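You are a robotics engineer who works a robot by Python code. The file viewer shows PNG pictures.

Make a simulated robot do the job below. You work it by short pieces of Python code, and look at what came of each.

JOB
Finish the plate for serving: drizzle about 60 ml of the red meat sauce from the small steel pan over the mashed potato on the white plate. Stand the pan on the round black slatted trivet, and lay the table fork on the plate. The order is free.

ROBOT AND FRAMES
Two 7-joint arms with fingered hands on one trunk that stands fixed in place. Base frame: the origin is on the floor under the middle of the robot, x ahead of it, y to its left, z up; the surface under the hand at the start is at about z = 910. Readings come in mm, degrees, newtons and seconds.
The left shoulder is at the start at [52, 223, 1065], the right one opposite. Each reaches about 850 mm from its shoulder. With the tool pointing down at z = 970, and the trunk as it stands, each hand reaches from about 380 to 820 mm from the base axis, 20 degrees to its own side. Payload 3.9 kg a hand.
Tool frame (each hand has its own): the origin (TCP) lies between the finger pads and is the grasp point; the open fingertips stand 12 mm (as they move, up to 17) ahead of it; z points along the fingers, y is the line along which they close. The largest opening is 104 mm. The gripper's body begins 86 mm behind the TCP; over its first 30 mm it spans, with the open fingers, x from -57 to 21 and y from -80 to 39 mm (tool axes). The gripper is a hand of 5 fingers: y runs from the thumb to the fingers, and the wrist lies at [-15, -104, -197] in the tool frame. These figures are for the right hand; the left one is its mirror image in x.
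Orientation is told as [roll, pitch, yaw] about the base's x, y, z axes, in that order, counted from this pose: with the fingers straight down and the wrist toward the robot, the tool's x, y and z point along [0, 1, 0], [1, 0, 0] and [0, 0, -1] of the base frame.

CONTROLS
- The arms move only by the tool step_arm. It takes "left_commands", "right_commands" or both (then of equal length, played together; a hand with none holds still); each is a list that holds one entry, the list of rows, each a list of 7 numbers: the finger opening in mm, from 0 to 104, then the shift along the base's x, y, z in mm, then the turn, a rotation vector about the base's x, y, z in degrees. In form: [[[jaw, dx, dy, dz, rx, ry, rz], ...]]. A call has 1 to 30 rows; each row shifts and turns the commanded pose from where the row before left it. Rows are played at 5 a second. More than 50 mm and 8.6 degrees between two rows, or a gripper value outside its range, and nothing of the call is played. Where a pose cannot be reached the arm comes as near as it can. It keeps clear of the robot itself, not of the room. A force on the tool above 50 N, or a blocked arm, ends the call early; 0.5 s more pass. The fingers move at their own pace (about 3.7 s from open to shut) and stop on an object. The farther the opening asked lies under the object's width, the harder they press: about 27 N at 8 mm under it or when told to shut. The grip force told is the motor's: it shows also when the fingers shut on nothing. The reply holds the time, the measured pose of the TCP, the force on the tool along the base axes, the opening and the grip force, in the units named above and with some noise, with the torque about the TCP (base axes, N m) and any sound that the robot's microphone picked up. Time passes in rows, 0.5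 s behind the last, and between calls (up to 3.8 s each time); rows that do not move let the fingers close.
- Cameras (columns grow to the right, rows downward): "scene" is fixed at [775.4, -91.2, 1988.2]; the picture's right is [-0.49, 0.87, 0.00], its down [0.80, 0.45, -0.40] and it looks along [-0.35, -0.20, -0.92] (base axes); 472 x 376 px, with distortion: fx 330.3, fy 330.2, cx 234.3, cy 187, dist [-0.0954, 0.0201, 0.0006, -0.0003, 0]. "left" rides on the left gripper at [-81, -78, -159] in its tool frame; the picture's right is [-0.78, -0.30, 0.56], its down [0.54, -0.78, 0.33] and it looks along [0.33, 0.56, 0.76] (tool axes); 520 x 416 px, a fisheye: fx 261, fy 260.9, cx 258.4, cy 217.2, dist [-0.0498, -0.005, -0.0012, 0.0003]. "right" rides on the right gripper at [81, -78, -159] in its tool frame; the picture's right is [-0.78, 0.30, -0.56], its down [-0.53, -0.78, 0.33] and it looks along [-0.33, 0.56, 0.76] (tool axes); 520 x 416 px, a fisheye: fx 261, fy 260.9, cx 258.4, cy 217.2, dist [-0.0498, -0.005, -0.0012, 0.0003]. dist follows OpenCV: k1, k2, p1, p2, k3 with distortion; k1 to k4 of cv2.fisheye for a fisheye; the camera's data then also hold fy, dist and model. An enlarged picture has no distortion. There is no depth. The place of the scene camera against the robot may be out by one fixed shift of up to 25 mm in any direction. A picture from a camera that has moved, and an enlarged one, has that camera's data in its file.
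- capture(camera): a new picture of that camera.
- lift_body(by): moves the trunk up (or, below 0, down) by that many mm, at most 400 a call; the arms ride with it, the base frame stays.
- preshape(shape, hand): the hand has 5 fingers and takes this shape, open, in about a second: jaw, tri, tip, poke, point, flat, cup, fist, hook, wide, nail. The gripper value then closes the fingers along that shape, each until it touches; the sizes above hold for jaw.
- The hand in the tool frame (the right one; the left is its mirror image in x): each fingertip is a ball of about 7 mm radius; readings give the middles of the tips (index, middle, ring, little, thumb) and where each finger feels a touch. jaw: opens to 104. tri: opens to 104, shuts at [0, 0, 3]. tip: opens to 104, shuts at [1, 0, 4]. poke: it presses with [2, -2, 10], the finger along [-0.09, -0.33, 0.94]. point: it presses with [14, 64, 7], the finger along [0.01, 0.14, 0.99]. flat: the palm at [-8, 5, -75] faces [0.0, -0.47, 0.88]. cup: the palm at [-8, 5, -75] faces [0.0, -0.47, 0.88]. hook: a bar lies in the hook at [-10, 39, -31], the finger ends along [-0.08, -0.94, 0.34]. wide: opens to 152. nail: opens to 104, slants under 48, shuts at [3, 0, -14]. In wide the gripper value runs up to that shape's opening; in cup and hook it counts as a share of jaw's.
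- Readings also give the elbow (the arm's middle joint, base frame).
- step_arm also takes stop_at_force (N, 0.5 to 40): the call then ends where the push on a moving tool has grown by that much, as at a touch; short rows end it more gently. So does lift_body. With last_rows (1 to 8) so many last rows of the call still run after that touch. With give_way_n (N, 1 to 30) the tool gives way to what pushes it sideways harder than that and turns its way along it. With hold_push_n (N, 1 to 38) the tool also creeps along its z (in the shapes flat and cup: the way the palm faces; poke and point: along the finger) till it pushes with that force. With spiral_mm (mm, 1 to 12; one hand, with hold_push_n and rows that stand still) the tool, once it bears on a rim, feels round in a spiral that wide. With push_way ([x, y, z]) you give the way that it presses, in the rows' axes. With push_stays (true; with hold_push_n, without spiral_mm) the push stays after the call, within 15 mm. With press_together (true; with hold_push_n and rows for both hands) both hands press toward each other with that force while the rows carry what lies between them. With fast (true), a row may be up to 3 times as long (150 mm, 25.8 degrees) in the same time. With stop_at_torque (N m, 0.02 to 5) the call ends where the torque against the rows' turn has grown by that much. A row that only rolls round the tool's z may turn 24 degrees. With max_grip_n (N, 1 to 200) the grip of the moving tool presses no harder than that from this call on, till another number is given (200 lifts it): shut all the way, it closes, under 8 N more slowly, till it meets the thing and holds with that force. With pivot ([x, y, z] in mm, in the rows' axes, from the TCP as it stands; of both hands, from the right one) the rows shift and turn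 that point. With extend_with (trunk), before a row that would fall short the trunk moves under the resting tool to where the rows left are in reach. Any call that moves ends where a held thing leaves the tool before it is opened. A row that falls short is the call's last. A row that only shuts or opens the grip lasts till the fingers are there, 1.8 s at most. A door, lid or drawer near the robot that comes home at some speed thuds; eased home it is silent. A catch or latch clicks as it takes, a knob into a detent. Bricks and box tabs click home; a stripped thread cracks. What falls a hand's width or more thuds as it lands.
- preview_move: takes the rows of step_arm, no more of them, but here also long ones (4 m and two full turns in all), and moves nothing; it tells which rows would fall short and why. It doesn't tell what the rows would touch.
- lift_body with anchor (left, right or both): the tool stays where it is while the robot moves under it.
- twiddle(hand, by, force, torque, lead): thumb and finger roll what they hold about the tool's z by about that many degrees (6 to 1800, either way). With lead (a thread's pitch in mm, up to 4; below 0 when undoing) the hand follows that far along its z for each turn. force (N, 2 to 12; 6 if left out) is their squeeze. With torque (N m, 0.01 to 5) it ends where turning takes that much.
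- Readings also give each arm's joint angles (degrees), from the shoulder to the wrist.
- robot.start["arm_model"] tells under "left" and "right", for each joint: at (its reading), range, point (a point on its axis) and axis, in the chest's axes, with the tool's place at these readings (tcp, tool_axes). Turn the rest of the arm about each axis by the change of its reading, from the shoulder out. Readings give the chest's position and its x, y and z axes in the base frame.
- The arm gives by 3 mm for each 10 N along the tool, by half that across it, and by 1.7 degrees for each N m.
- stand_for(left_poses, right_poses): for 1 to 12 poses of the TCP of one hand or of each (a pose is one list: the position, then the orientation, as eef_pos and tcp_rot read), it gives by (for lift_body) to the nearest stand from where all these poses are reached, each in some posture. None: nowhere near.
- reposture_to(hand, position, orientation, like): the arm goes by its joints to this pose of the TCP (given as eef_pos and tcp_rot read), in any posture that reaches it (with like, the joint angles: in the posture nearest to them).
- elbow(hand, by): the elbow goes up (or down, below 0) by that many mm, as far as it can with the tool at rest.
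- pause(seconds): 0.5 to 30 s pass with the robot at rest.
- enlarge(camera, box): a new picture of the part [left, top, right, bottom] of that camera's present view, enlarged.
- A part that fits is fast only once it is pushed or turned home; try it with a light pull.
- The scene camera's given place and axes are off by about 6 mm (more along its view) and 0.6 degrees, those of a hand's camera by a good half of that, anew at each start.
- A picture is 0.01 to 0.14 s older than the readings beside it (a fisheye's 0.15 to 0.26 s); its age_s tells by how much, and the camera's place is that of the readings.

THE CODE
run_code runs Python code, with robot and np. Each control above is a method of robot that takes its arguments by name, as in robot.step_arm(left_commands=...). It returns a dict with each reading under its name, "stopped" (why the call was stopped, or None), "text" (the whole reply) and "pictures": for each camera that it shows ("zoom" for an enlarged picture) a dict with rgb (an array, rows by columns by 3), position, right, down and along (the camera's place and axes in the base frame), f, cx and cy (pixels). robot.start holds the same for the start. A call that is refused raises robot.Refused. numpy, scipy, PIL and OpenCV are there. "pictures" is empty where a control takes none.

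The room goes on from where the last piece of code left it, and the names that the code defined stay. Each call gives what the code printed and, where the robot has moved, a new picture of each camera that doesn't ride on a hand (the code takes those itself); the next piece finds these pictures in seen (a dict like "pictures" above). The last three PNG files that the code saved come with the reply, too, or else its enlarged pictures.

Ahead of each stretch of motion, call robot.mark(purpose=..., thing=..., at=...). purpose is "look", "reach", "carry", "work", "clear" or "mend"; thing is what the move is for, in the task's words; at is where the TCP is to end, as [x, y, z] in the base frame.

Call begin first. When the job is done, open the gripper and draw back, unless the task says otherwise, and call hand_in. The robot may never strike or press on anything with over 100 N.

Request:
begin()

```text
The code runs in /workdir/runs/start0.
time_s: 0.0
left_eef_pos: [434.7, -41.6, 1213.1]
left_tcp_rot: [0.1, 0.0, -0.1]
left_contact_force: [0.1, 0.8, -0.3]
left_ft_torque: [-0.03, -0.02, 0.01]
left_gripper_width: 103.6
left_gripper_force: 0.0
left_shape: jaw
left_fingertips: [[-6.0, 58.8, 2.9], [10.9, 58.9, 4.3], [27.8, 59.3, 0.6], [43.2, 57.4, -19.5], [0.7, -58.4, 2.0]]
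left_joint angles: [135.8, 6.8, -70.0, 80.4, 86.8, -109.7, 73.1]
left_elbow: [308.4, 243.4, 1268.4]
right_eef_pos: [299.9, -451.5, 1222.2]
right_tcp_rot: [0.0, 0.1, 0.0]
right_contact_force: [-0.1, 0.2, -0.4]
right_ft_torque: [0.01, 0.0, 0.01]
right_gripper_width: 104.1
right_gripper_force: 0.1
right_shape: jaw
right_fingertips: [[6.2, 57.8, 3.0], [-11.1, 59.0, 3.6], [-28.0, 58.8, 0.5], [-42.5, 56.7, -18.6], [0.2, -59.5, 1.7]]
right_joint angles: [40.5, 116.8, 16.9, 95.6, 117.8, -97.4, 12.6]
right_elbow: [-13.2, -514.5, 1206.3]
trunk travel left (down, up): [-188.0, 204.0]
chest position: [12.5, -2.0, 1070.9]
chest axes: [[0.9889, -0.0001, -0.1484], [0.0004, 1.0, 0.0021], [0.1484, -0.0022, 0.9889]]
at 0 s; pictures: scene
```

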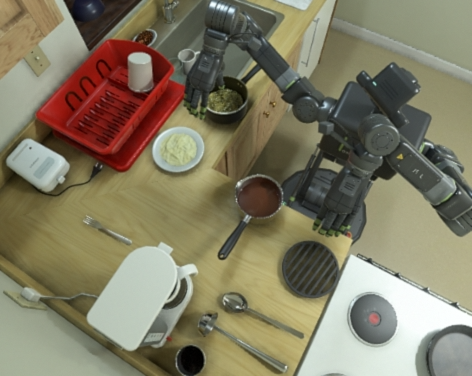

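```python
import numpy as np, cv2, json
from PIL import Image
print(robot.start.keys())
print(robot.start['arm_model'])
p=robot.start['pictures']['scene']
print({k:v for k,v in p.items() if k!='rgb'})
def save(img,name,s=1):
    im=Image.fromarray(img)
    if s!=1: im=im.resize((int(im.width*s),int(im.height*s)),Image.LANCZOS)
    im.save(name)
save(p['rgb'],'scene.png',3)
L=robot.capture(camera='left');R=robot.capture(camera='right')
save(L['pictures']['left']['rgb'],'l.png',2);save(R['pictures']['right']['rgb'],'r.png',2)
print(L['text'])
print({k:v for k,v in L['pictures']['left'].items() if k!='rgb'})
```

```text
dict_keys(['stopped', 'text', 'time_s', 'left_eef_pos', 'left_tcp_rot', 'left_contact_force', 'left_ft_torque', 'left_gripper_width', 'left_gripper_force', 'left_shape', 'left_fingertips', 'left_joint angles', 'left_elbow', 'right_eef_pos', 'right_tcp_rot', 'right_contact_force', 'right_ft_torque', 'right_gripper_width', 'right_gripper_force', 'right_shape', 'right_fingertips', 'right_joint angles', 'right_elbow', 'trunk travel left (down, up)', 'chest position', 'chest axes', 'pictures', 'arm_model'])
{'left': {'at': [135.8, 6.81, -70.02, 80.41, 86.84, -109.7, 73.12], 'range': [[-66.0, 170.0], [-23.0, 147.0], [-147.0, 147.0], [2.0, 144.0], [-164.0, 164.0], [-115.0, 115.0], [-172.0, 172.0]], 'point': [[39.6, 155.8, 0.2], [39.6, 225.3, 0.1], [107.6, 237.1, 70.0], [263.0, 246.0, 239.7], [272.4, 164.4, 294.7], [262.1, -20.6, 383.9], [301.4, -20.7, 345.4]], 'axis': [[-0.0003, -1.0, 0.0021], [-0.7171, 0.0017, 0.697], [-0.6921, -0.1199, -0.7118], [0.7021, -0.3408, -0.6253], [0.0499, 0.8995, -0.4342], [-0.6706, -0.292, -0.682], [-0.7136, 0.0029, 0.7005]], 'slides': [False, False, False, False, False, False, False], 'tcp': [394.7, -36.3, 204.4], 'tool_axes': [[0.0009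, 1.0, -0.0032], [0.9889, -0.0004, 0.1483], [0.1483, -0.0033, -0.9889]]}, 'right': {'at': [40.46, 116.79, 16.86, 95.63, 117.82, -97.42, 12.61], 'range': [[-66.0, 170.0], [-23.0, 147.0], [-147.0, 147.0], [2.0, 144.0], [-164.0, 164.0], [-115.0, 115.0], [-172.0, 172.0]], 'point': [[39.5, -151.2, 0.9], [39.5, -220.8, 1.0], [10.7, -308.4, 34.9], [-45.3, -510.3, 130.3], [6.7, -506.5, 214.3], [127.2, -461.5, 374.7], [166.4, -461.6, 336.2]], 'axis': [[-0.0003, -1.0, 0.0021], [-0.7606, -0.0011, -0.6492], [-0.2929, -0.8918, 0.3448], [-0.7751, 0.4326, 0.4605], [0.5859, 0.2192, 0.7802], [0.1525, -0.9753, 0.1595], [0.7136, -0.003, -0.7005]], 'slides': [False, False, False, False, False, False, False], 'tcp': [259.7, -447.2, 195.1], 'tool_axes': [[0.0004, 1.0, -0.0038], [0.9889, 0.0001, 0.1483], [0.1483, -0.0038, -0.9889]]}}
{'position': array([ 775.4,  -91.2, 1988.2]), 'right': array([-0.4886,  0.8725,  0.    ]), 'down': array([ 0.7989,  0.4474, -0.4019]), 'along': array([-0.3507, -0.1964, -0.9157]), 'f': 330.3, 'cx': 234.3, 'cy': 187.0, 'fy': 330.2, 'dist': array([-0.0954,  0.0201,  0.0006, -0.0003,  0.    ]), 'model': 'radial', 'age_s': 0.055}
taken
{'position': array([ 355.5, -124.1, 1373.3]), 'right': array([-0.2969, -0.776 , -0.5564]), 'down': array([-0.7761,  0.5356, -0.3328]), 'along': array([ 0.5563,  0.333 , -0.7613]), 'f': 261.0, 'cx': 258.4, 'cy': 217.2, 'fy': 260.9, 'dist': array([-0.0498, -0.005 , -0.0012,  0.0003]), 'model': 'fisheye', 'age_s': 0.244}
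at 0 s; pictures: scene.png, l.png, r.png
```

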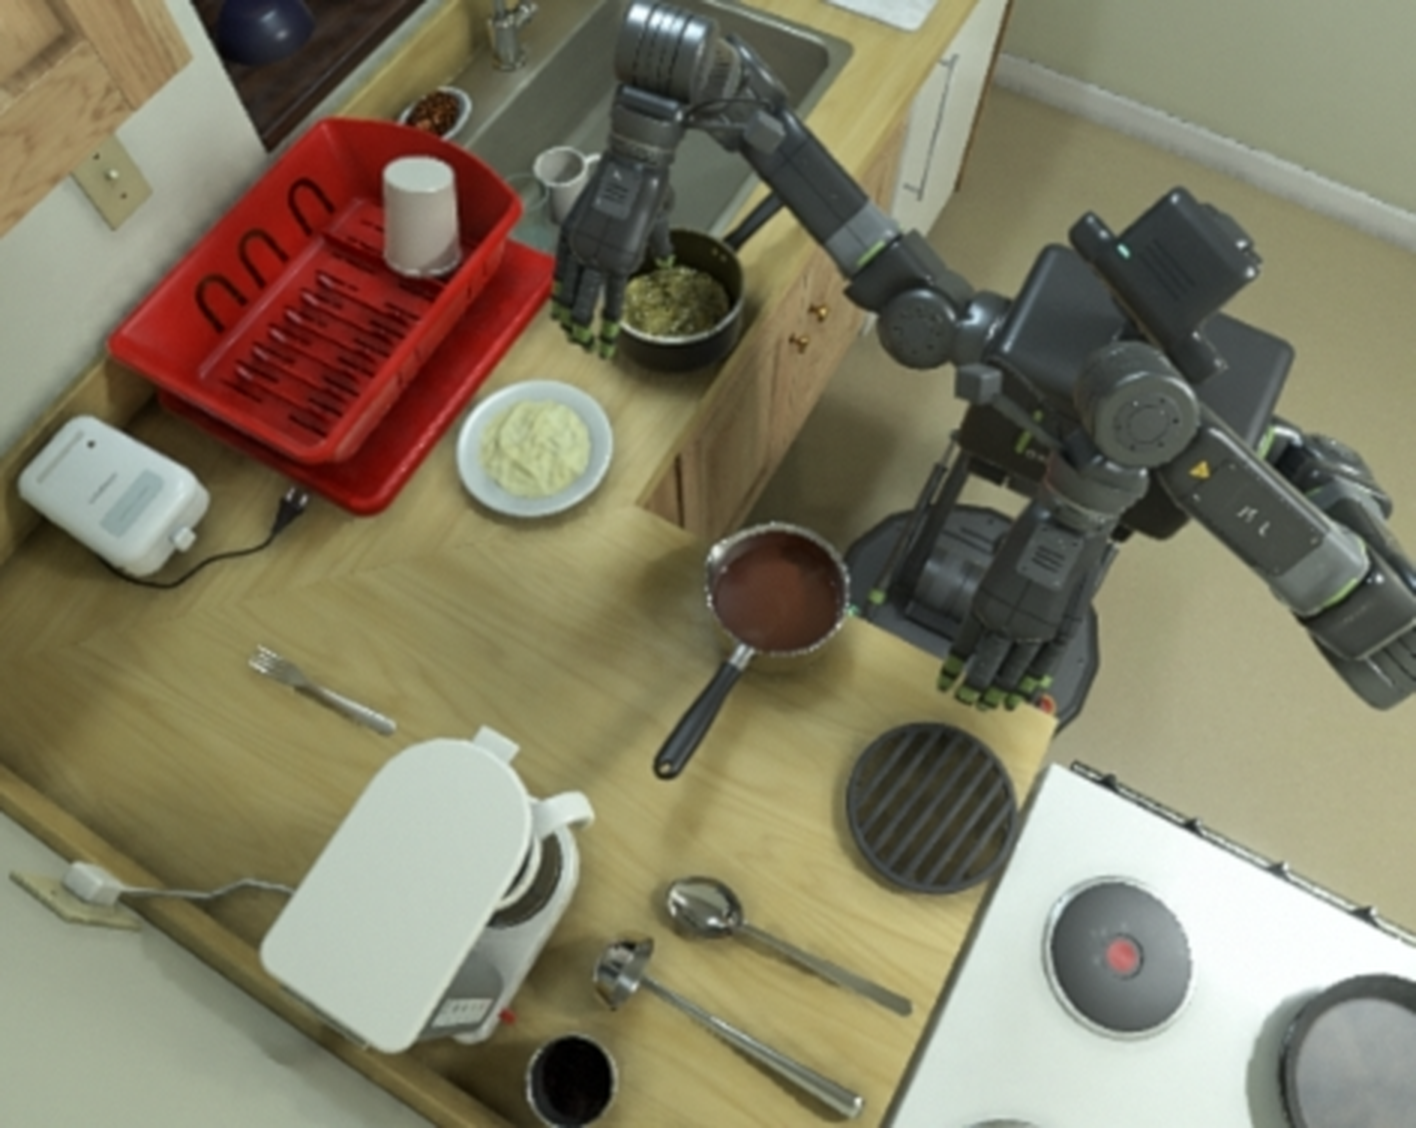

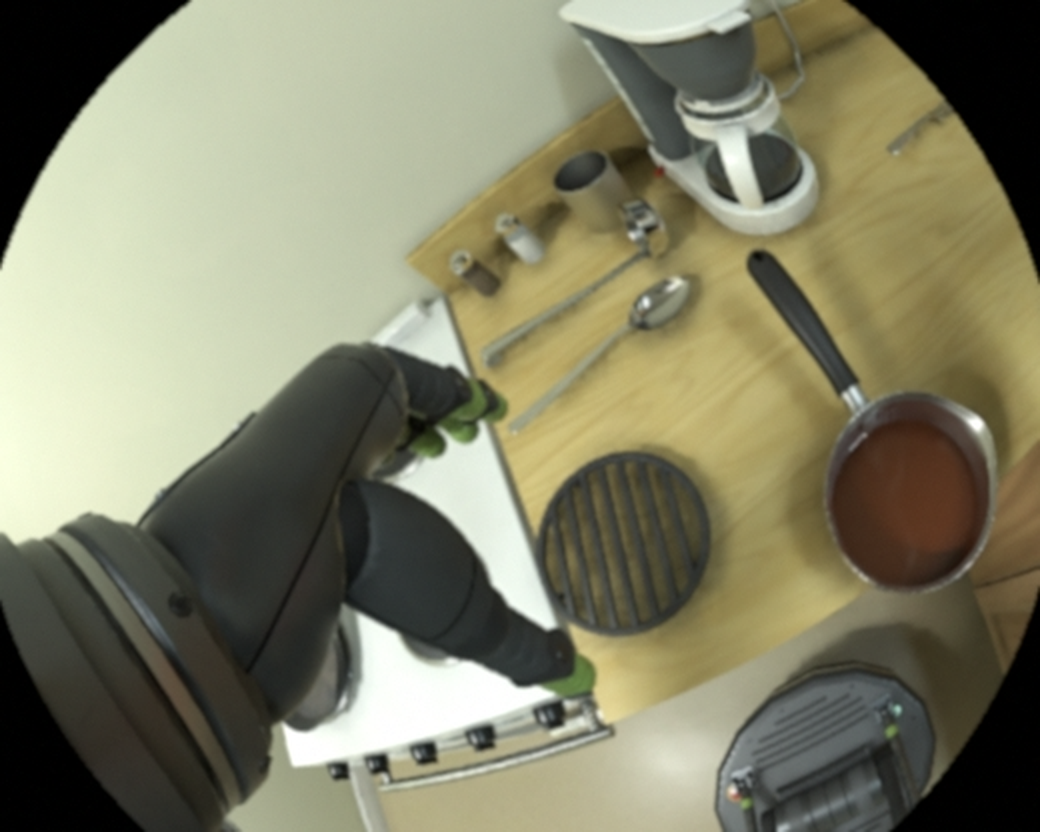

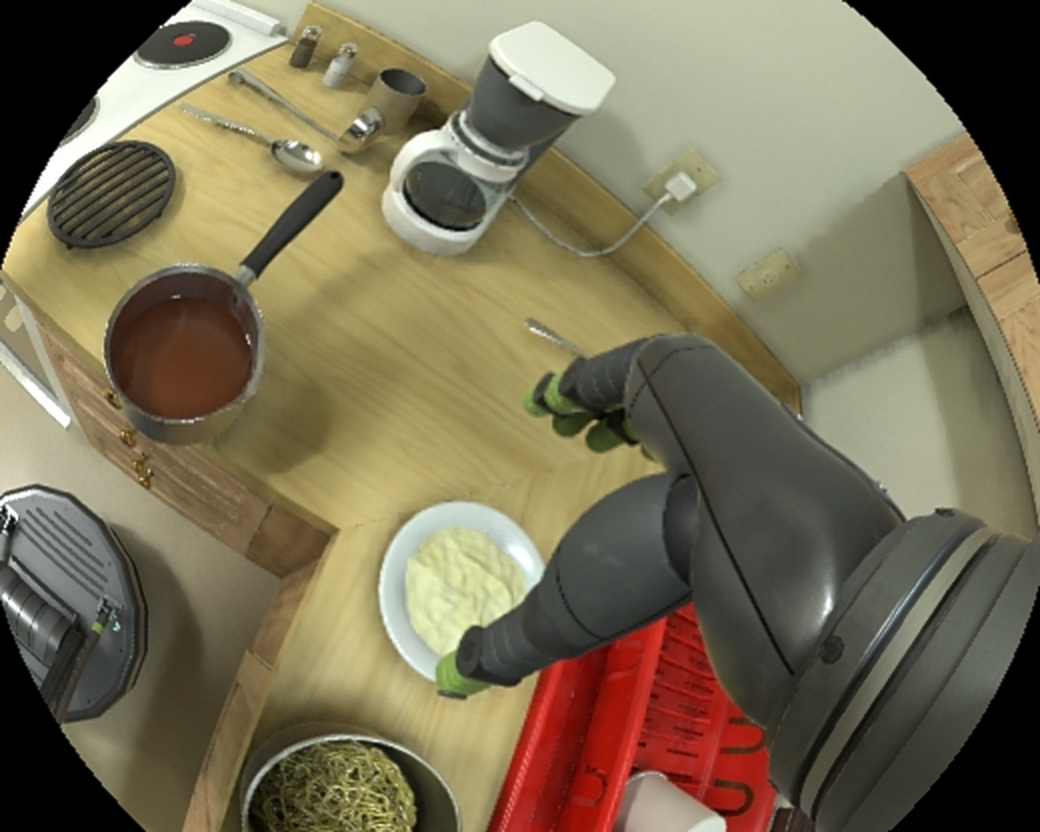

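```python
def ray(p,u,v):
    K=np.array([[p['f'],0,p['cx']],[0,p.get('fy',p['f']),p['cy']],[0,0,1.]])
    pt=np.array([[[u,v]]],float)
    m=p.get('model')
    if m=='fisheye': x,y=cv2.fisheye.undistortPoints(pt,K,np.array(p['dist'],float))[0,0]
    elif m=='radial': x,y=cv2.undistortPoints(pt,K,np.array(p['dist'],float))[0,0]
    else: x,y=(u-p['cx'])/p['f'],(v-p['cy'])/p.get('fy',p['f'])
    d=x*np.array(p['right'])+y*np.array(p['down'])+np.array(p['along'])
    return np.array(p['position'],float),d/np.linalg.norm(d)
def onz(p,u,v,z):
    o,d=ray(p,u,v); return o+d*(z-o[2])/d[2]
def proj(p,P):
    P=np.atleast_2d(np.array(P,float))-np.array(p['position'])
    c=np.stack([P@np.array(p['right']),P@np.array(p['down']),P@np.array(p['along'])],1)
    K=np.array([[p['f'],0,p['cx']],[0,p.get('fy',p['f']),p['cy']],[0,0,1.]])
    m=p.get('model')
    if m=='fisheye': return cv2.fisheye.projectPoints(c[:,None,:].copy(),np.zeros(3),np.zeros(3),K,np.array(p['dist'],float))[0][:,0]
    d=np.array(p['dist'],float) if m=='radial' else np.zeros(5)
    return cv2.projectPoints(c.copy(),np.zeros(3),np.zeros(3),K,d)[0][:,0]
def tri(rs):
    A=np.zeros((3,3));b=np.zeros(3)
    for o,d in rs:
        M=np.eye(3)-np.outer(d,d);A+=M;b+=M@o
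    X=np.linalg.solve(A,b)
    return X,[float(np.linalg.norm(np.cross(X-o,d))) for o,d in rs]
np.set_printoptions(precision=1,suppress=True)
S0=robot.start['pictures']['scene'];L0=L['pictures']['left'];R0=R['pictures']['right']
def zoom(cam,box,name,s=1):
    z=robot.enlarge(camera=cam,box=box)['pictures']['zoom']; save(z['rgb'],name,s); print(name,z['rgb'].shape,{k:(np.round(v,3).tolist() if not isinstance(v,str) else v) for k,v in z.items() if k!='rgb'}); return z
zs=zoom('scene',[200,165,300,265],'zs.png',2)
zl=zoom('left',[345,115,520,305],'zl.png',2)
zr=zoom('right',[35,75,185,230],'zr.png',2)
```

```text
zs.png (376, 472, 3) {'position': [775.4, -91.2, 1988.2], 'right': [-0.489, 0.872, 0.0], 'down': [0.799, 0.447, -0.402], 'along': [-0.351, -0.196, -0.916], 'f': 1233.3, 'cx': 176.6, 'cy': 82.4, 'age_s': 0.055}
zl.png (520, 520, 3) {'position': [355.5, -124.1, 1373.3], 'right': [-0.297, -0.776, -0.556], 'down': [-0.776, 0.536, -0.333], 'along': [0.556, 0.333, -0.761], 'f': 121.2, 'cx': 259.8, 'cy': 259.8, 'age_s': 0.244}
zr.png (520, 520, 3) {'position': [221.2, -371.1, 1379.5], 'right': [0.296, -0.776, 0.557], 'down': [-0.777, -0.535, -0.333], 'along': [0.556, -0.334, -0.761], 'f': 394.2, 'cx': 634.3, 'cy': 447.7, 'age_s': 0.216}
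at 0 s; pictures: zs.png, zl.png, zr.png
```

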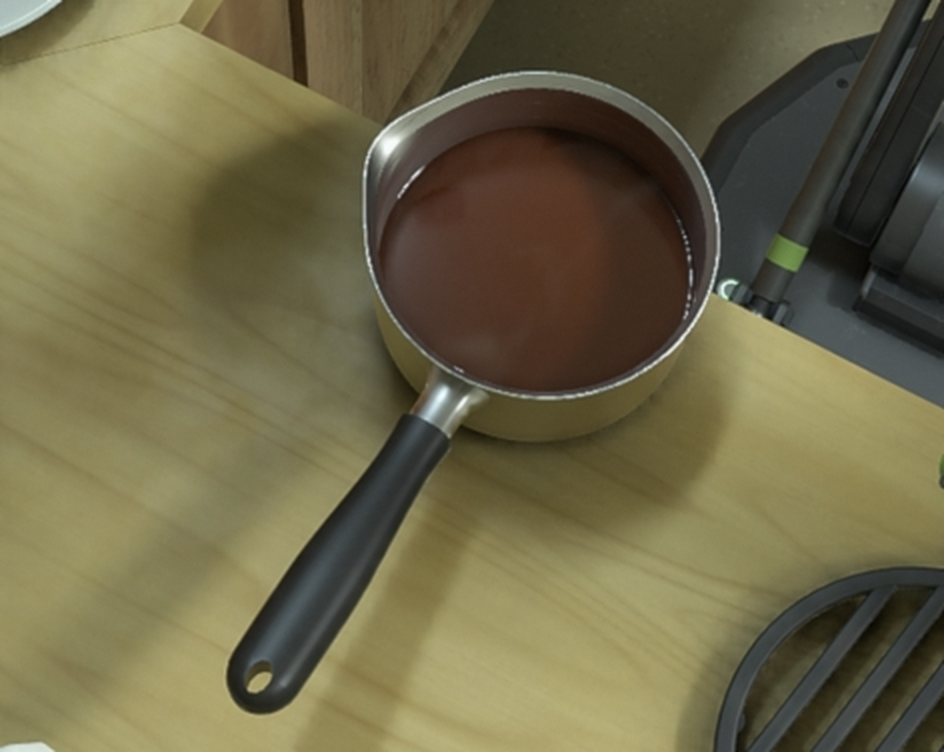

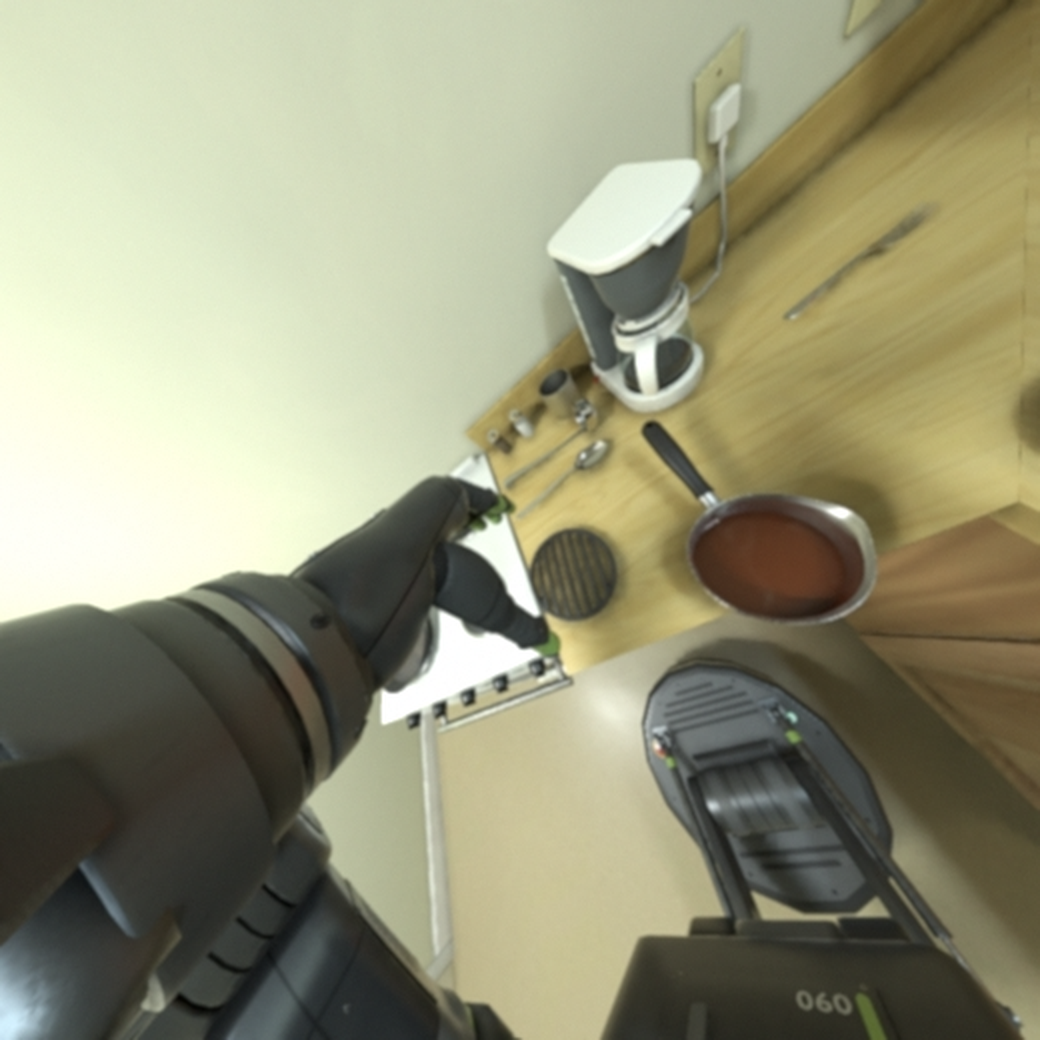

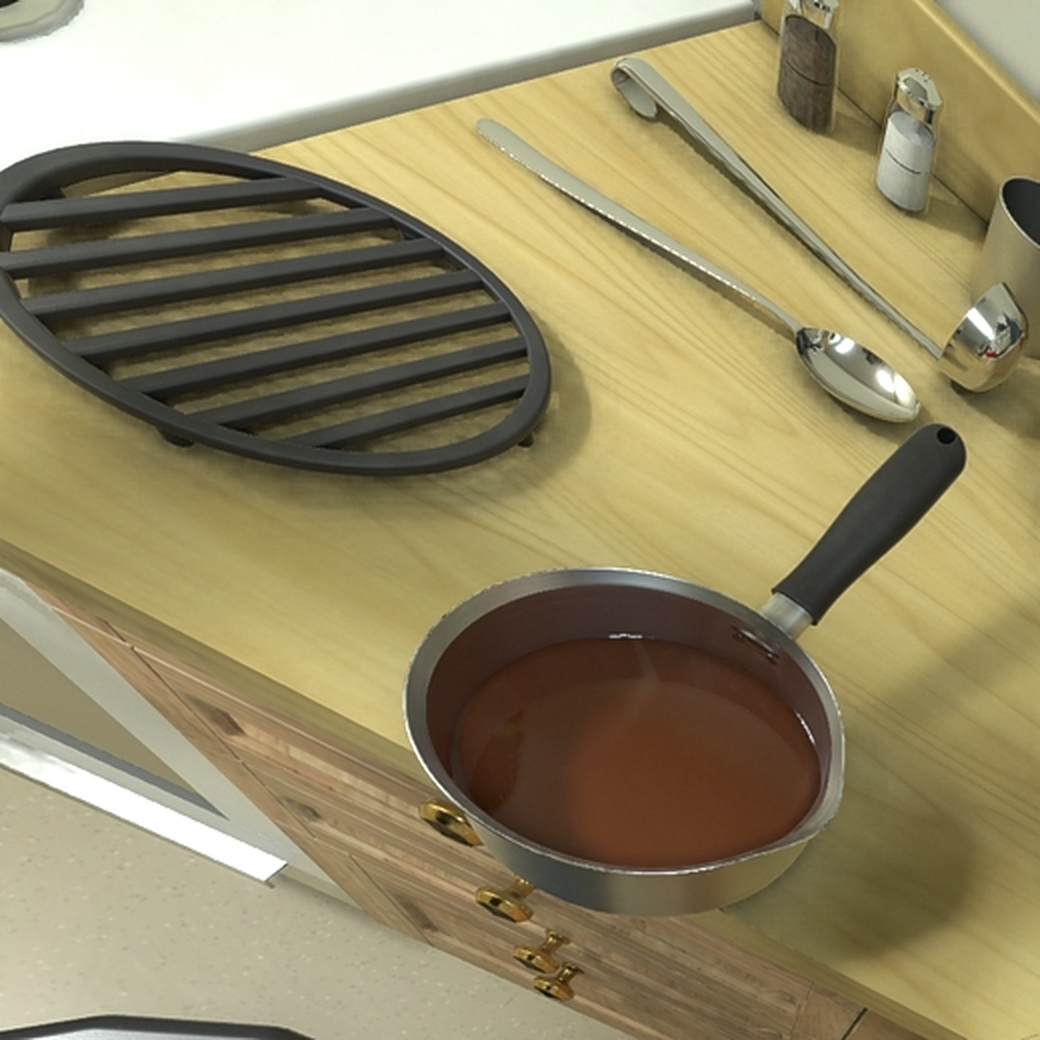

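```python
zl=zoom('left',[365,125,495,298],'zl.png',2)
zs2=zoom('scene',[180,225,350,376],'zs2.png',2.5)
zl2=zoom('left',[225,85,375,325],'zl2.png',2)
```

```text
zl.png (520, 520, 3) {'position': [355.5, -124.1, 1373.3], 'right': [-0.297, -0.776, -0.556], 'down': [-0.776, 0.536, -0.333], 'along': [0.556, 0.333, -0.761], 'f': 458.4, 'cx': -200.2, 'cy': 280.4, 'age_s': 0.244}
zs2.png (376, 472, 3) {'position': [775.4, -91.2, 1988.2], 'right': [-0.489, 0.872, 0.0], 'down': [0.799, 0.447, -0.402], 'along': [-0.351, -0.196, -0.916], 'f': 781.6, 'cx': 159.4, 'cy': -90.2, 'age_s': 0.055}
zl2.png (520, 520, 3) {'position': [355.5, -124.1, 1373.3], 'right': [-0.297, -0.776, -0.556], 'down': [-0.776, 0.536, -0.333], 'along': [0.556, 0.333, -0.761], 'f': 469.2, 'cx': 164.6, 'cy': 291.9, 'age_s': 0.244}
at 0 s; pictures: zl.png, zs2.png, zl2.png
```

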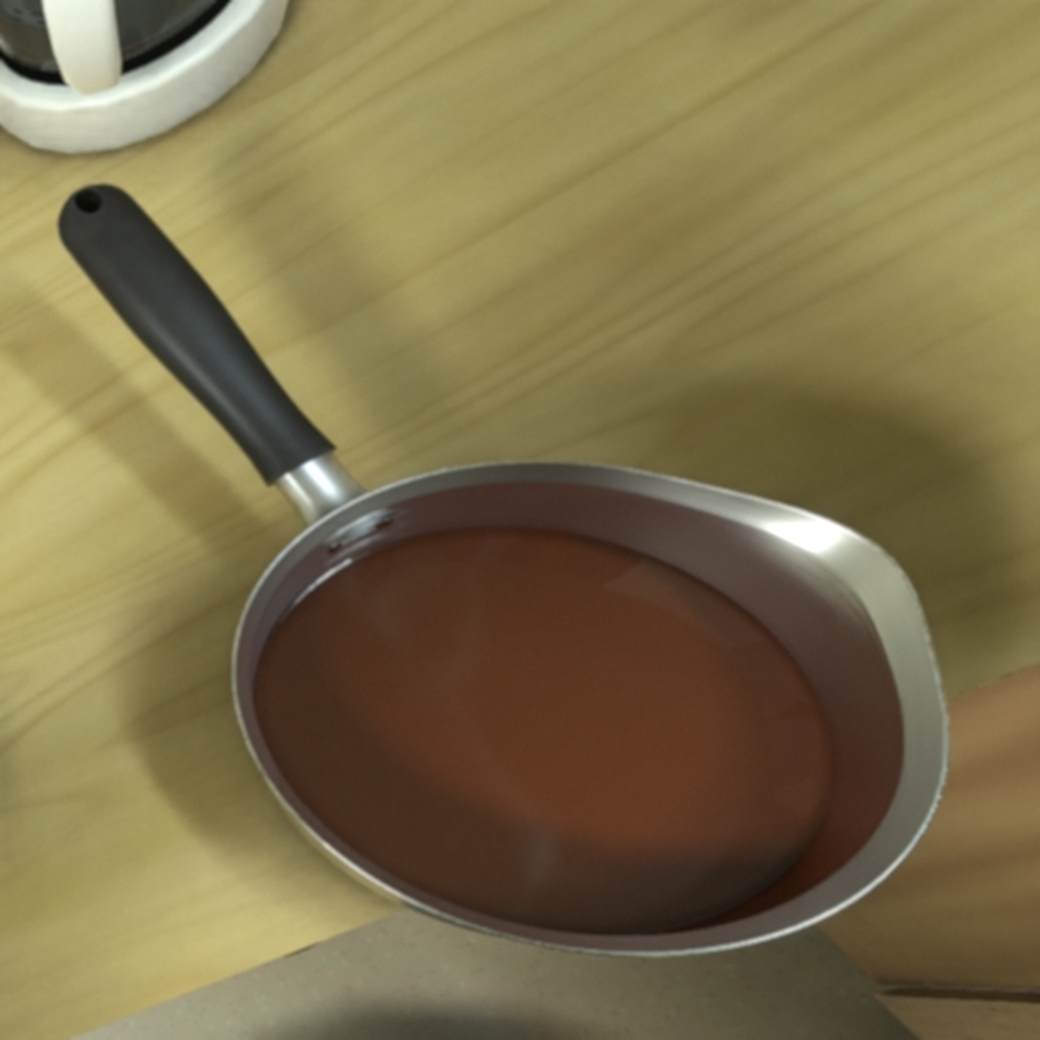

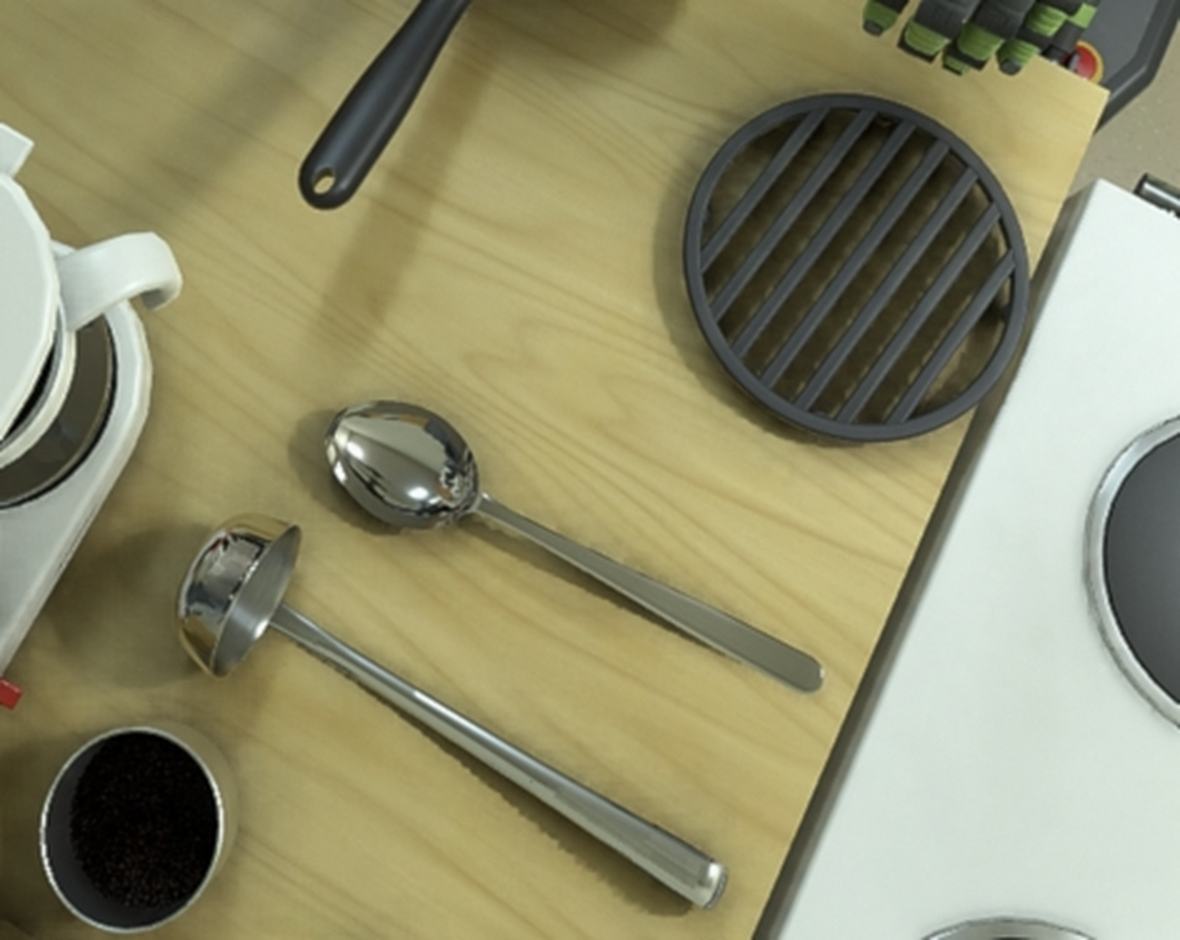

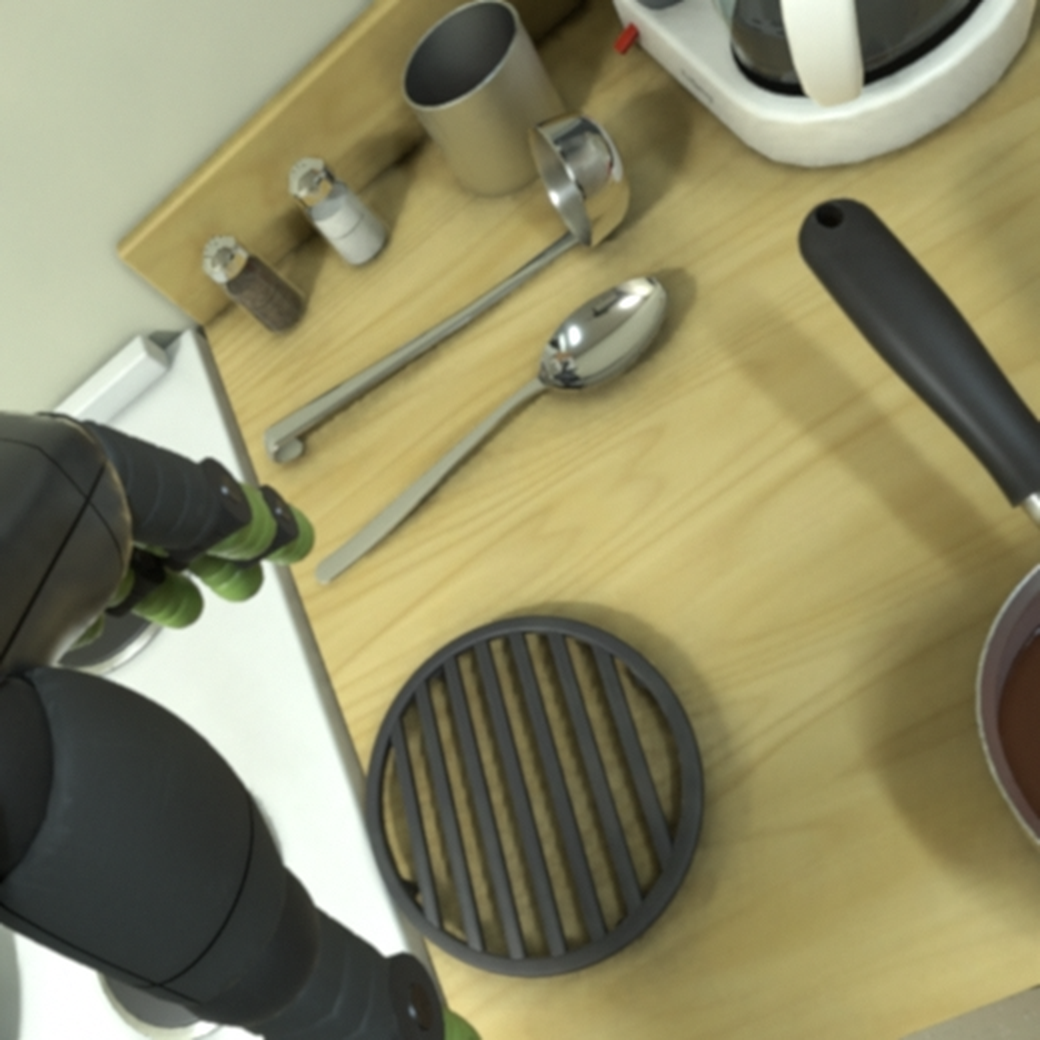

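```python
def r2(p,U,V,s=2): return ray(p,(U+.5)/s-.5,(V+.5)/s-.5)
def z2(p,U,V,z,s=2): return onz(p,(U+.5)/s-.5,(V+.5)/s-.5,z)
pts={'hole':[r2(zs,259,678),r2(zl,88,201),r2(zr,946,435)],
'spoon_end':[r2(zs2,822,682,2.5),r2(zl2,319,578),r2(zr,477,122)],
'spoon_tip':[r2(zs2,327,436,2.5),r2(zl2,660,283),r2(zr,918,413)],
'spoon_neck':[r2(zs2,481,502,2.5),r2(zl2,541,381),r2(zr,801,329)],
'corner':[r2(zs,181,22),r2(L0,1040,0),r2(R0,338,529)],
'forkend':[r2(S0,394,728,3),r2(L0,892,152),r2(R0,527,323)],
'ferrule':[r2(zs,428,421),r2(zl,303,461),r2(zr,796,598)],
}
for k,v in pts.items():
    print(k,'LR',*tri(v[1:]),' all',*tri(v), 'SR',*tri([v[0],v[2]]))
    print('    at 910',[ (o+d*(910-o[2])/d[2]).round(1) for o,d in v])
zsp=zoom('scene',[140,115,220,185],'zsp.png',2)
zsf=zoom('scene',[70,200,145,260],'zsf.png',2)
zrp=zoom('right',[160,235,290,355],'zrp.png',2)
```

```text
hole LR [ 626.  -235.8 1017.3] [0.20863667786884296, 0.20863667786862264]  all [ 618.  -231.5 1024.2] [8.636403335633835, 2.5314780326001207, 6.807762075556303] SR [ 617.7 -230.7 1021.9] [7.61168766426191, 7.611687664261957]
    at 910 [array([ 596.4, -238.9,  910. ]), array([ 707.1, -269.3,  910. ]), array([ 746.2, -195.8,  910. ])]
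spoon_end LR [697.9  81.5 916.1] [0.5922632722471618, 0.5922632722471122]  all [698.3  90.6 913.6] [14.37979523131979, 8.284600646271223, 6.1830925308278895] SR [697.7  95.6 911.9] [10.171418485275632, 10.17141848527538]
    at 910 [array([691.6, 104.4, 910. ]), array([703.2,  84.1, 910. ]), array([703.5,  87.5, 910. ])]
spoon_tip LR [ 720.  -182.6  932.2] [0.7406818442812828, 0.7406818442812891]  all [ 715.2 -178.1  935.8] [9.792933769306764, 3.6341695015807534, 6.288307082659423] SR [ 715.8 -176.1  933.8] [7.9704728299112375, 7.970472829911405]
    at 910 [array([ 711.3, -170.5,  910. ]), array([ 737.4, -185.2,  910. ]), array([ 745.9, -173.3,  910. ])]
spoon_neck LR [ 714.5 -101.5  930.2] [1.0766265064514864, 1.0766265064517841]  all [706.7 -97.  936.5] [12.988120184130189, 4.613847536544877, 8.510949848280257] SR [707.  -94.3 934.3] [10.677753317560198, 10.6777533175603]
    at 910 [array([700.5, -84.6, 910. ]), array([ 729.6, -100.1,  910. ]), array([738.2, -89.4, 910. ])]
corner LR [ 338.3 -366.2 1293.9] [90.9975057105519, 90.99750571055199]  all [ 386.4 -370.  1240.9] [84.58065850493031, 82.05330151662339, 122.76550771623185] SR [ 348.5 -431.4  936.3] [5.891945075666645, 5.89194507566665]
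    at 910 [array([ 336.9, -433.7,  910. ]), array([  907.9, -1904.9,   910. ]), array([ 357.8, -441.1,  910. ])]
forkend LR [ 720.5 -529.4  916.2] [0.32112457573965175, 0.32112457573982606]  all [ 711.  -522.5  925.2] [2.816615888360549, 2.3257046775751427, 3.9195324282387394] SR [ 709.8 -523.2  925.1] [3.1762925374214066, 3.1762925374214546]
    at 910 [array([ 708.8, -525.9,  910. ]), array([ 725. , -534.6,  910. ]), array([ 727.6, -531.7,  910. ])]
ferrule LR [ 497.  -233.6  980.8] [0.5049686644611768, 0.5049686644612069]  all [ 487.6 -228.9  994.3] [10.760402261862795, 3.859653950305807, 9.295361904247235] SR [ 485.6 -228.8  992. ] [9.79650656976319, 9.796506569763187]
    at 910 [array([ 457.1, -230.6,  910. ]), array([ 521.9, -253.1,  910. ]), array([ 546.6, -209.4,  910. ])]
zsp.png (376, 472, 3) {'position': [775.4, -91.2, 1988.2], 'right': [-0.489, 0.872, 0.0], 'down': [0.799, 0.447, -0.402], 'along': [-0.351, -0.196, -0.916], 'f': 1752.8, 'cx': 527.2, 'cy': 386.9, 'age_s': 0.055}
zsf.png (376, 472, 3) {'position': [775.4, -91.2, 1988.2], 'right': [-0.489, 0.872, 0.0], 'down': [0.799, 0.447, -0.402], 'along': [-0.351, -0.196, -0.916], 'f': 1974.7, 'cx': 1009.7, 'cy': -75.4, 'age_s': 0.055}
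zrp.png (520, 520, 3) {'position': [221.2, -371.1, 1379.5], 'right': [0.296, -0.776, 0.557], 'down': [-0.777, -0.535, -0.333], 'along': [0.556, -0.334, -0.761], 'f': 878.6, 'cx': 399.5, 'cy': -50.3, 'age_s': 0.216}
at 0 s; pictures: zsp.png, zsf.png, zrp.png
```

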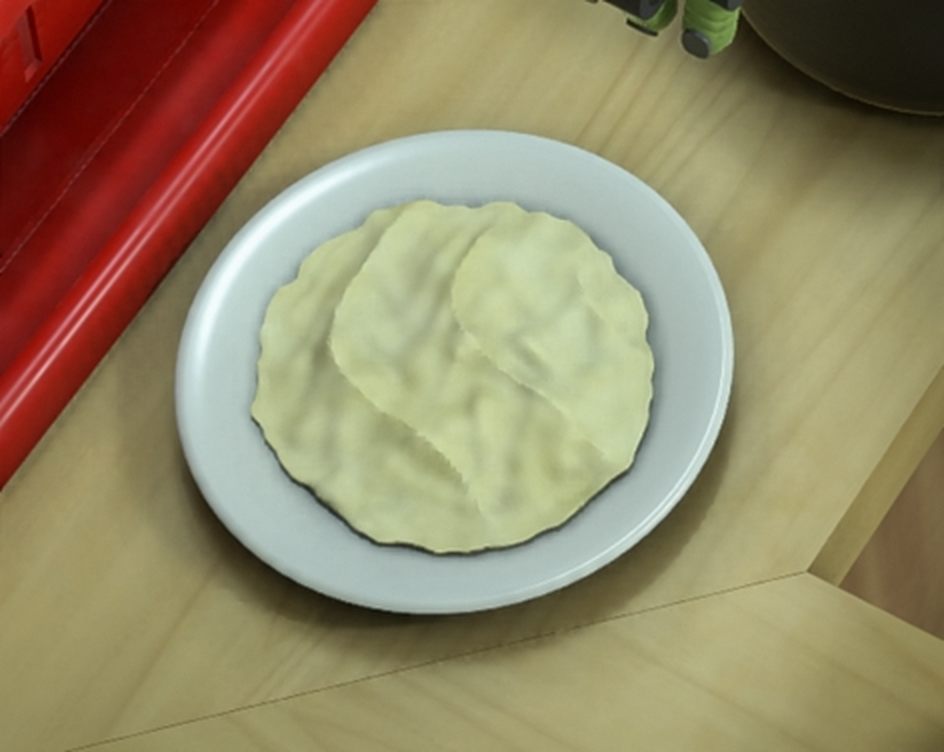

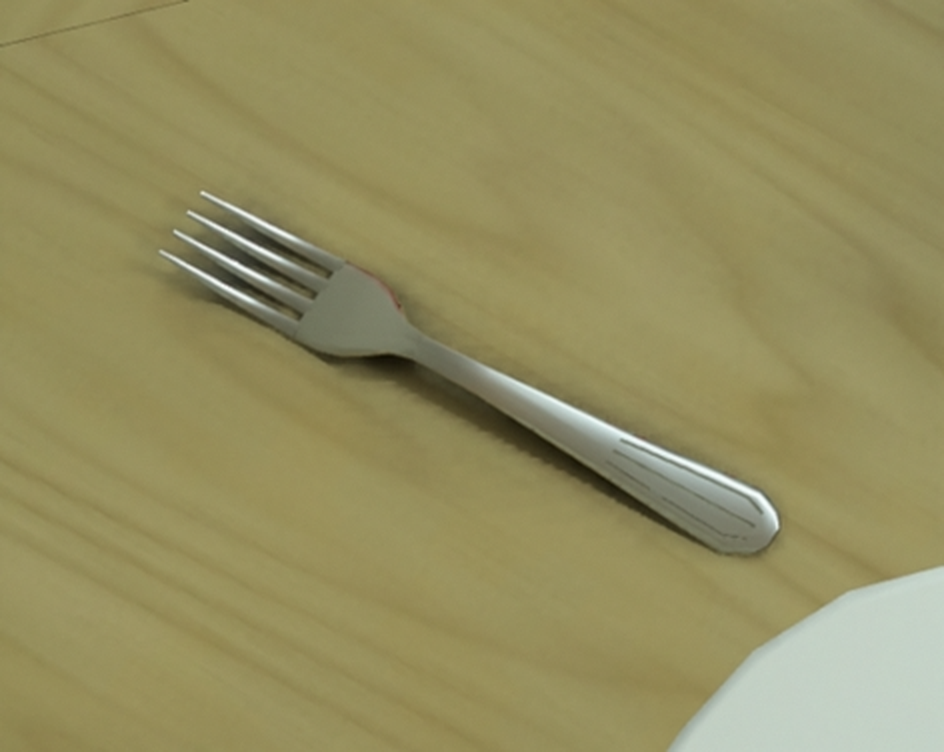

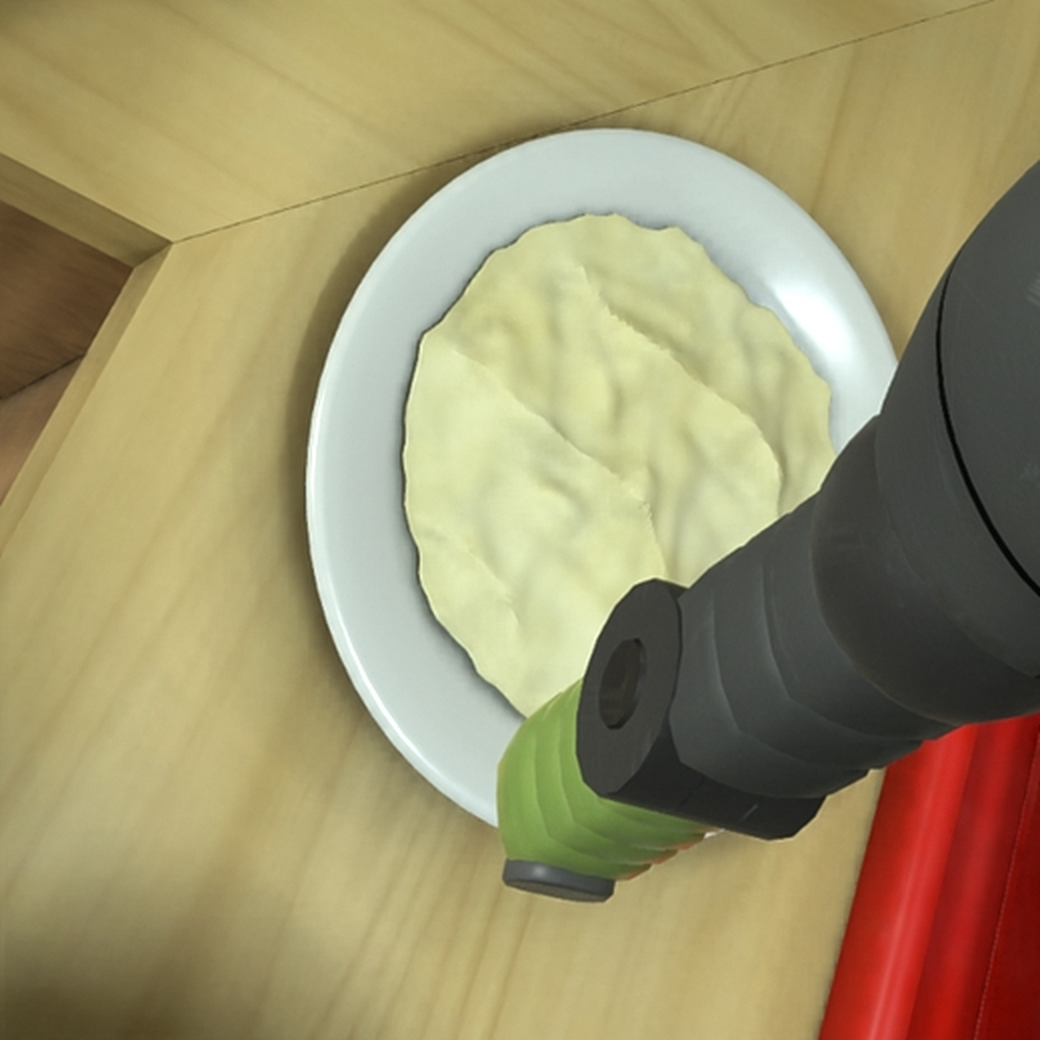

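```python
from scipy.optimize import least_squares
from scipy.spatial.transform import Rotation as Rot
keys=['hole','spoon_end','spoon_tip','spoon_neck','ferrule']
X=[tri(pts[k][1:])[0] for k in keys]; D=[pts[k][0][1] for k in keys]
X.append(z2(zrp,171,243,912)); D.append(r2(zsp,807,571)[1])
X.append(tri(pts['forkend'][1:])[0]); D.append(r2(zsf,776,538)[1])
def res(q):
    Rm=Rot.from_rotvec(np.radians(q[3:])).as_matrix(); o=np.array(S0['position'])+q[:3]
    r=[np.cross(x-o,Rm@d)/1.5 for x,d in zip(X,D)]
    return np.concatenate(r+[q[:3]/16,q[3:]/0.5])
s=least_squares(res,np.zeros(6)); print(s.x, (s.fun*1.5).round(1))
qs=s.x
def fixs(p):
    p=dict(p);Rm=Rot.from_rotvec(np.radians(qs[3:])).as_matrix()
    p['position']=np.array(p['position'])+qs[:3]
    for k in['right','down','along']: p[k]=Rm@np.array(p[k])
    return p
Sc,zsc,zs2c,zspc,zsfc=map(fixs,[S0,zs,zs2,zsp,zsf])
def circ(views,x0,fixz=None):
    def f(q):
        z=q[2] if fixz is None else fixz
        return np.array([np.linalg.norm(z2(p,U,V,z,s)[:2]-q[:2])-q[3] for p,s,uv in views for U,V in uv])
    r=least_squares(f,x0); return r.x,r.fun.round(1)
rim=[(zsc,2,[(540,71),(620,90),(690,152),(719,240),(700,312),(640,372),(540,397),(480,386),(410,338),(378,285)]),
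(zl,2,[(233,670),(260,580),(330,513),(430,472),(275,795),(350,868),(480,930),(640,954),(780,935),(880,880)]),
(zr,2,[(405,700),(440,622),(520,578),(600,567),(700,582),(800,648),(440,785),(520,845),(620,870)])]
print('rim',*circ(rim,[420,-235,985,70]))
print('rimLR',*circ(rim[1:],[420,-235,985,70]))
liq=[(zsc,2,[(400,195),(440,155),(530,126),(600,142),(660,190),(690,260),(688,305),(381,245)]),
(zl,2,[(255,680),(290,610),(350,562),(420,535),(500,527),(600,541),(700,581),(780,645),(830,740),(820,825),(770,890)]),
(zr,2,[(452,745),(475,690),(540,650),(625,637),(720,655),(800,716),(820,765)])]
print('liq',*circ(liq,[420,-235,945,65]))
plate=[(zspc,2,[(176,385),(200,285),(280,190),(380,141),(470,129),(580,148),(680,220),(733,350),(700,470),(600,570),(440,614),(300,585),(210,500)]),
(zrp,2,[(306,490),(325,360),(380,250),(480,163),(610,127),(720,150),(820,230),(890,345),(330,630),(400,750),(490,822)])]
print('plate',*circ(plate,[360,-560,930,95]))
triv=[(zs2c,2.5,[(684,250),(710,165),(770,110),(845,93),(930,118),(1000,190),(1029,290),(1000,375),(940,425),(870,438),(780,410),(710,335)]),
(zl2,2,[(367,800),(390,715),(450,645),(540,617),(620,640),(685,710),(703,790),(680,875),(620,945),(530,976),(440,945),(385,875)]),
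(zr,2,[(130,141),(250,155),(400,210),(500,283),(551,375),(40,152)])]
print('triv',*circ(triv,[480,0,925,85]))
for n,uv in dict(t1=(202,192),t4=(160,252),neck=(412,343),mid=(600,445),wide1=(760,491),wide2=(722,554),end=(776,538),sh1=(345,262),sh2=(297,338)).items(): print(n,z2(zsfc,*uv,915),z2(zsfc,*uv,925))
print('spout',tri([r2(zsc,375,141),r2(zl,897,563),r2(zr,824,829)]))
print('mash',tri([r2(zspc,463,328),r2(zrp,622,479)]),tri([r2(zspc,604,454),r2(zrp,456,348)]),tri([r2(zspc,340,370),r2(zrp,748,418)]),tri([r2(zspc,631,466),r2(zrp,422,335)]))
```

```text
[  3.7  -4.  -26.7  -0.7  -0.2   0.2] [-0.7  0.   0.1 -0.2 -3.2 -0.5 -0.9 -1.8  0.2  0.   3.3 -0.  -1.   3.4
 -0.2  0.4  0.7 -0.4  2.3 -2.2  0.8  0.3 -0.4 -2.5 -2.1 -0.6  0.5]
rim [ 397.1 -231.8  987.9   75.2] [ 0.3 -0.1 -1.1 -0.3 -0.4 -0.7 -0.6 -0.1 -0.5 -0.8  0.4  0.5  0.6  0.6
  1.3  1.5  0.7  0.1  0.4  0.1 -0.6 -1.  -1.  -0.3  1.6 -0.5 -0.3  0.5
 -0.2]
rimLR [ 397.7 -231.7  986.4   75.7] [-0.4 -0.3 -0.1  0.2  0.6  0.9  0.4  0.1  0.5  0.4 -0.5 -0.8 -0.8 -0.1
  1.6 -0.7 -0.4  0.2 -0.8]
liq [ 397.4 -232.4  942.1   69.7] [ 0.1 -0.2  0.3 -0.4 -1.1 -0.9 -0.9 -0.4  0.8 -0.6 -0.7 -0.1 -0.3 -0.7
 -0.7 -0.5  0.1  0.6  1.7  0.4  0.9 -0.1 -0.3  1.2  1.1  0.7]
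plate [ 356.8 -581.5  935.9   94.4] [-0.9 -0.   0.9  0.7 -0.1 -0.1 -1.   0.4  0.6  1.2  0.3  0.5 -1.2 -0.3
 -0.3 -0.3 -0.8 -0.2  0.6 -0.4  0.5 -0.1 -0.1  0.1]
triv [511.5  12.4 929.9  88. ] [ 1.7  0.4  0.2  0.2 -0.7 -2.   0.   0.1  0.4  0.  -0.4 -0.6  1.  -1.4
 -1.  -0.7 -0.6  0.4  0.4 -1.  -0.6  1.1  0.6 -0.1  0.4  0.6  0.4 -0.8
  1.1  0.8]
t1 [ 722. -728.  915.] [ 722.6 -721.9  925. ]
t4 [ 741.5 -726.7  915. ] [ 741.9 -720.7  925. ]
neck [ 727.8 -648.3  915. ] [ 728.3 -643.   925. ]
mid [ 725.5 -585.   915. ] [ 726.  -580.3  925. ]
wide1 [ 714.4 -539.   915. ] [ 715.  -534.8  925. ]
wide2 [ 733.4 -537.5  915. ] [ 733.8 -533.3  925. ]
end [ 722.7 -527.4  915. ] [ 723.3 -523.3  925. ]
sh1 [ 718.5 -679.6  915. ] [ 719.1 -674.   925. ]
sh2 [ 742.3 -677.1  915. ] [ 742.6 -671.6  925. ]
spout (array([ 391.9, -315.5,  983.8]), [1.7332837467509423, 2.581813333156396, 1.3237740981521793])
mash (array([ 348.2, -577.5,  945.4]), [3.733291809722636, 3.733291809722494]) (array([ 361. , -519.1,  934.5]), [0.5000757764118775, 0.500075776411956]) (array([ 380.5, -607.9,  942.1]), [2.2264329737742887, 2.2264329737742825]) (array([ 360. , -509.3,  933.5]), [0.6019768903173063, 0.6019768903171961])
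at 0 s; pictures: none, as the robot has not moved
```

```python
zh1=zoom('scene',[165,20,245,125],'zh1.png',2.5)
zh2=zoom('scene',[300,135,400,245],'zh2.png',2.5)
zh3=zoom('right',[210,155,450,370],'zh3.png',2)
```

```text
zh1.png (376, 472, 3) {'position': [775.4, -91.2, 1988.2], 'right': [-0.489, 0.872, 0.0], 'down': [0.799, 0.447, -0.402], 'along': [-0.351, -0.196, -0.916], 'f': 1132.3, 'cx': 339.3, 'cy': 589.7, 'age_s': 0.055}
zh2.png (376, 472, 3) {'position': [775.4, -91.2, 1988.2], 'right': [-0.489, 0.872, 0.0], 'down': [0.799, 0.447, -0.402], 'along': [-0.351, -0.196, -0.916], 'f': 1099.1, 'cx': -157.2, 'cy': 178.0, 'age_s': 0.055}
zh3.png (520, 520, 3) {'position': [221.2, -371.1, 1379.5], 'right': [0.296, -0.776, 0.557], 'down': [-0.777, -0.535, -0.333], 'along': [0.556, -0.334, -0.761], 'f': 366.4, 'cx': 79.9, 'cy': 142.4, 'age_s': 0.216}
at 0 s; pictures: zh1.png, zh2.png, zh3.png
```

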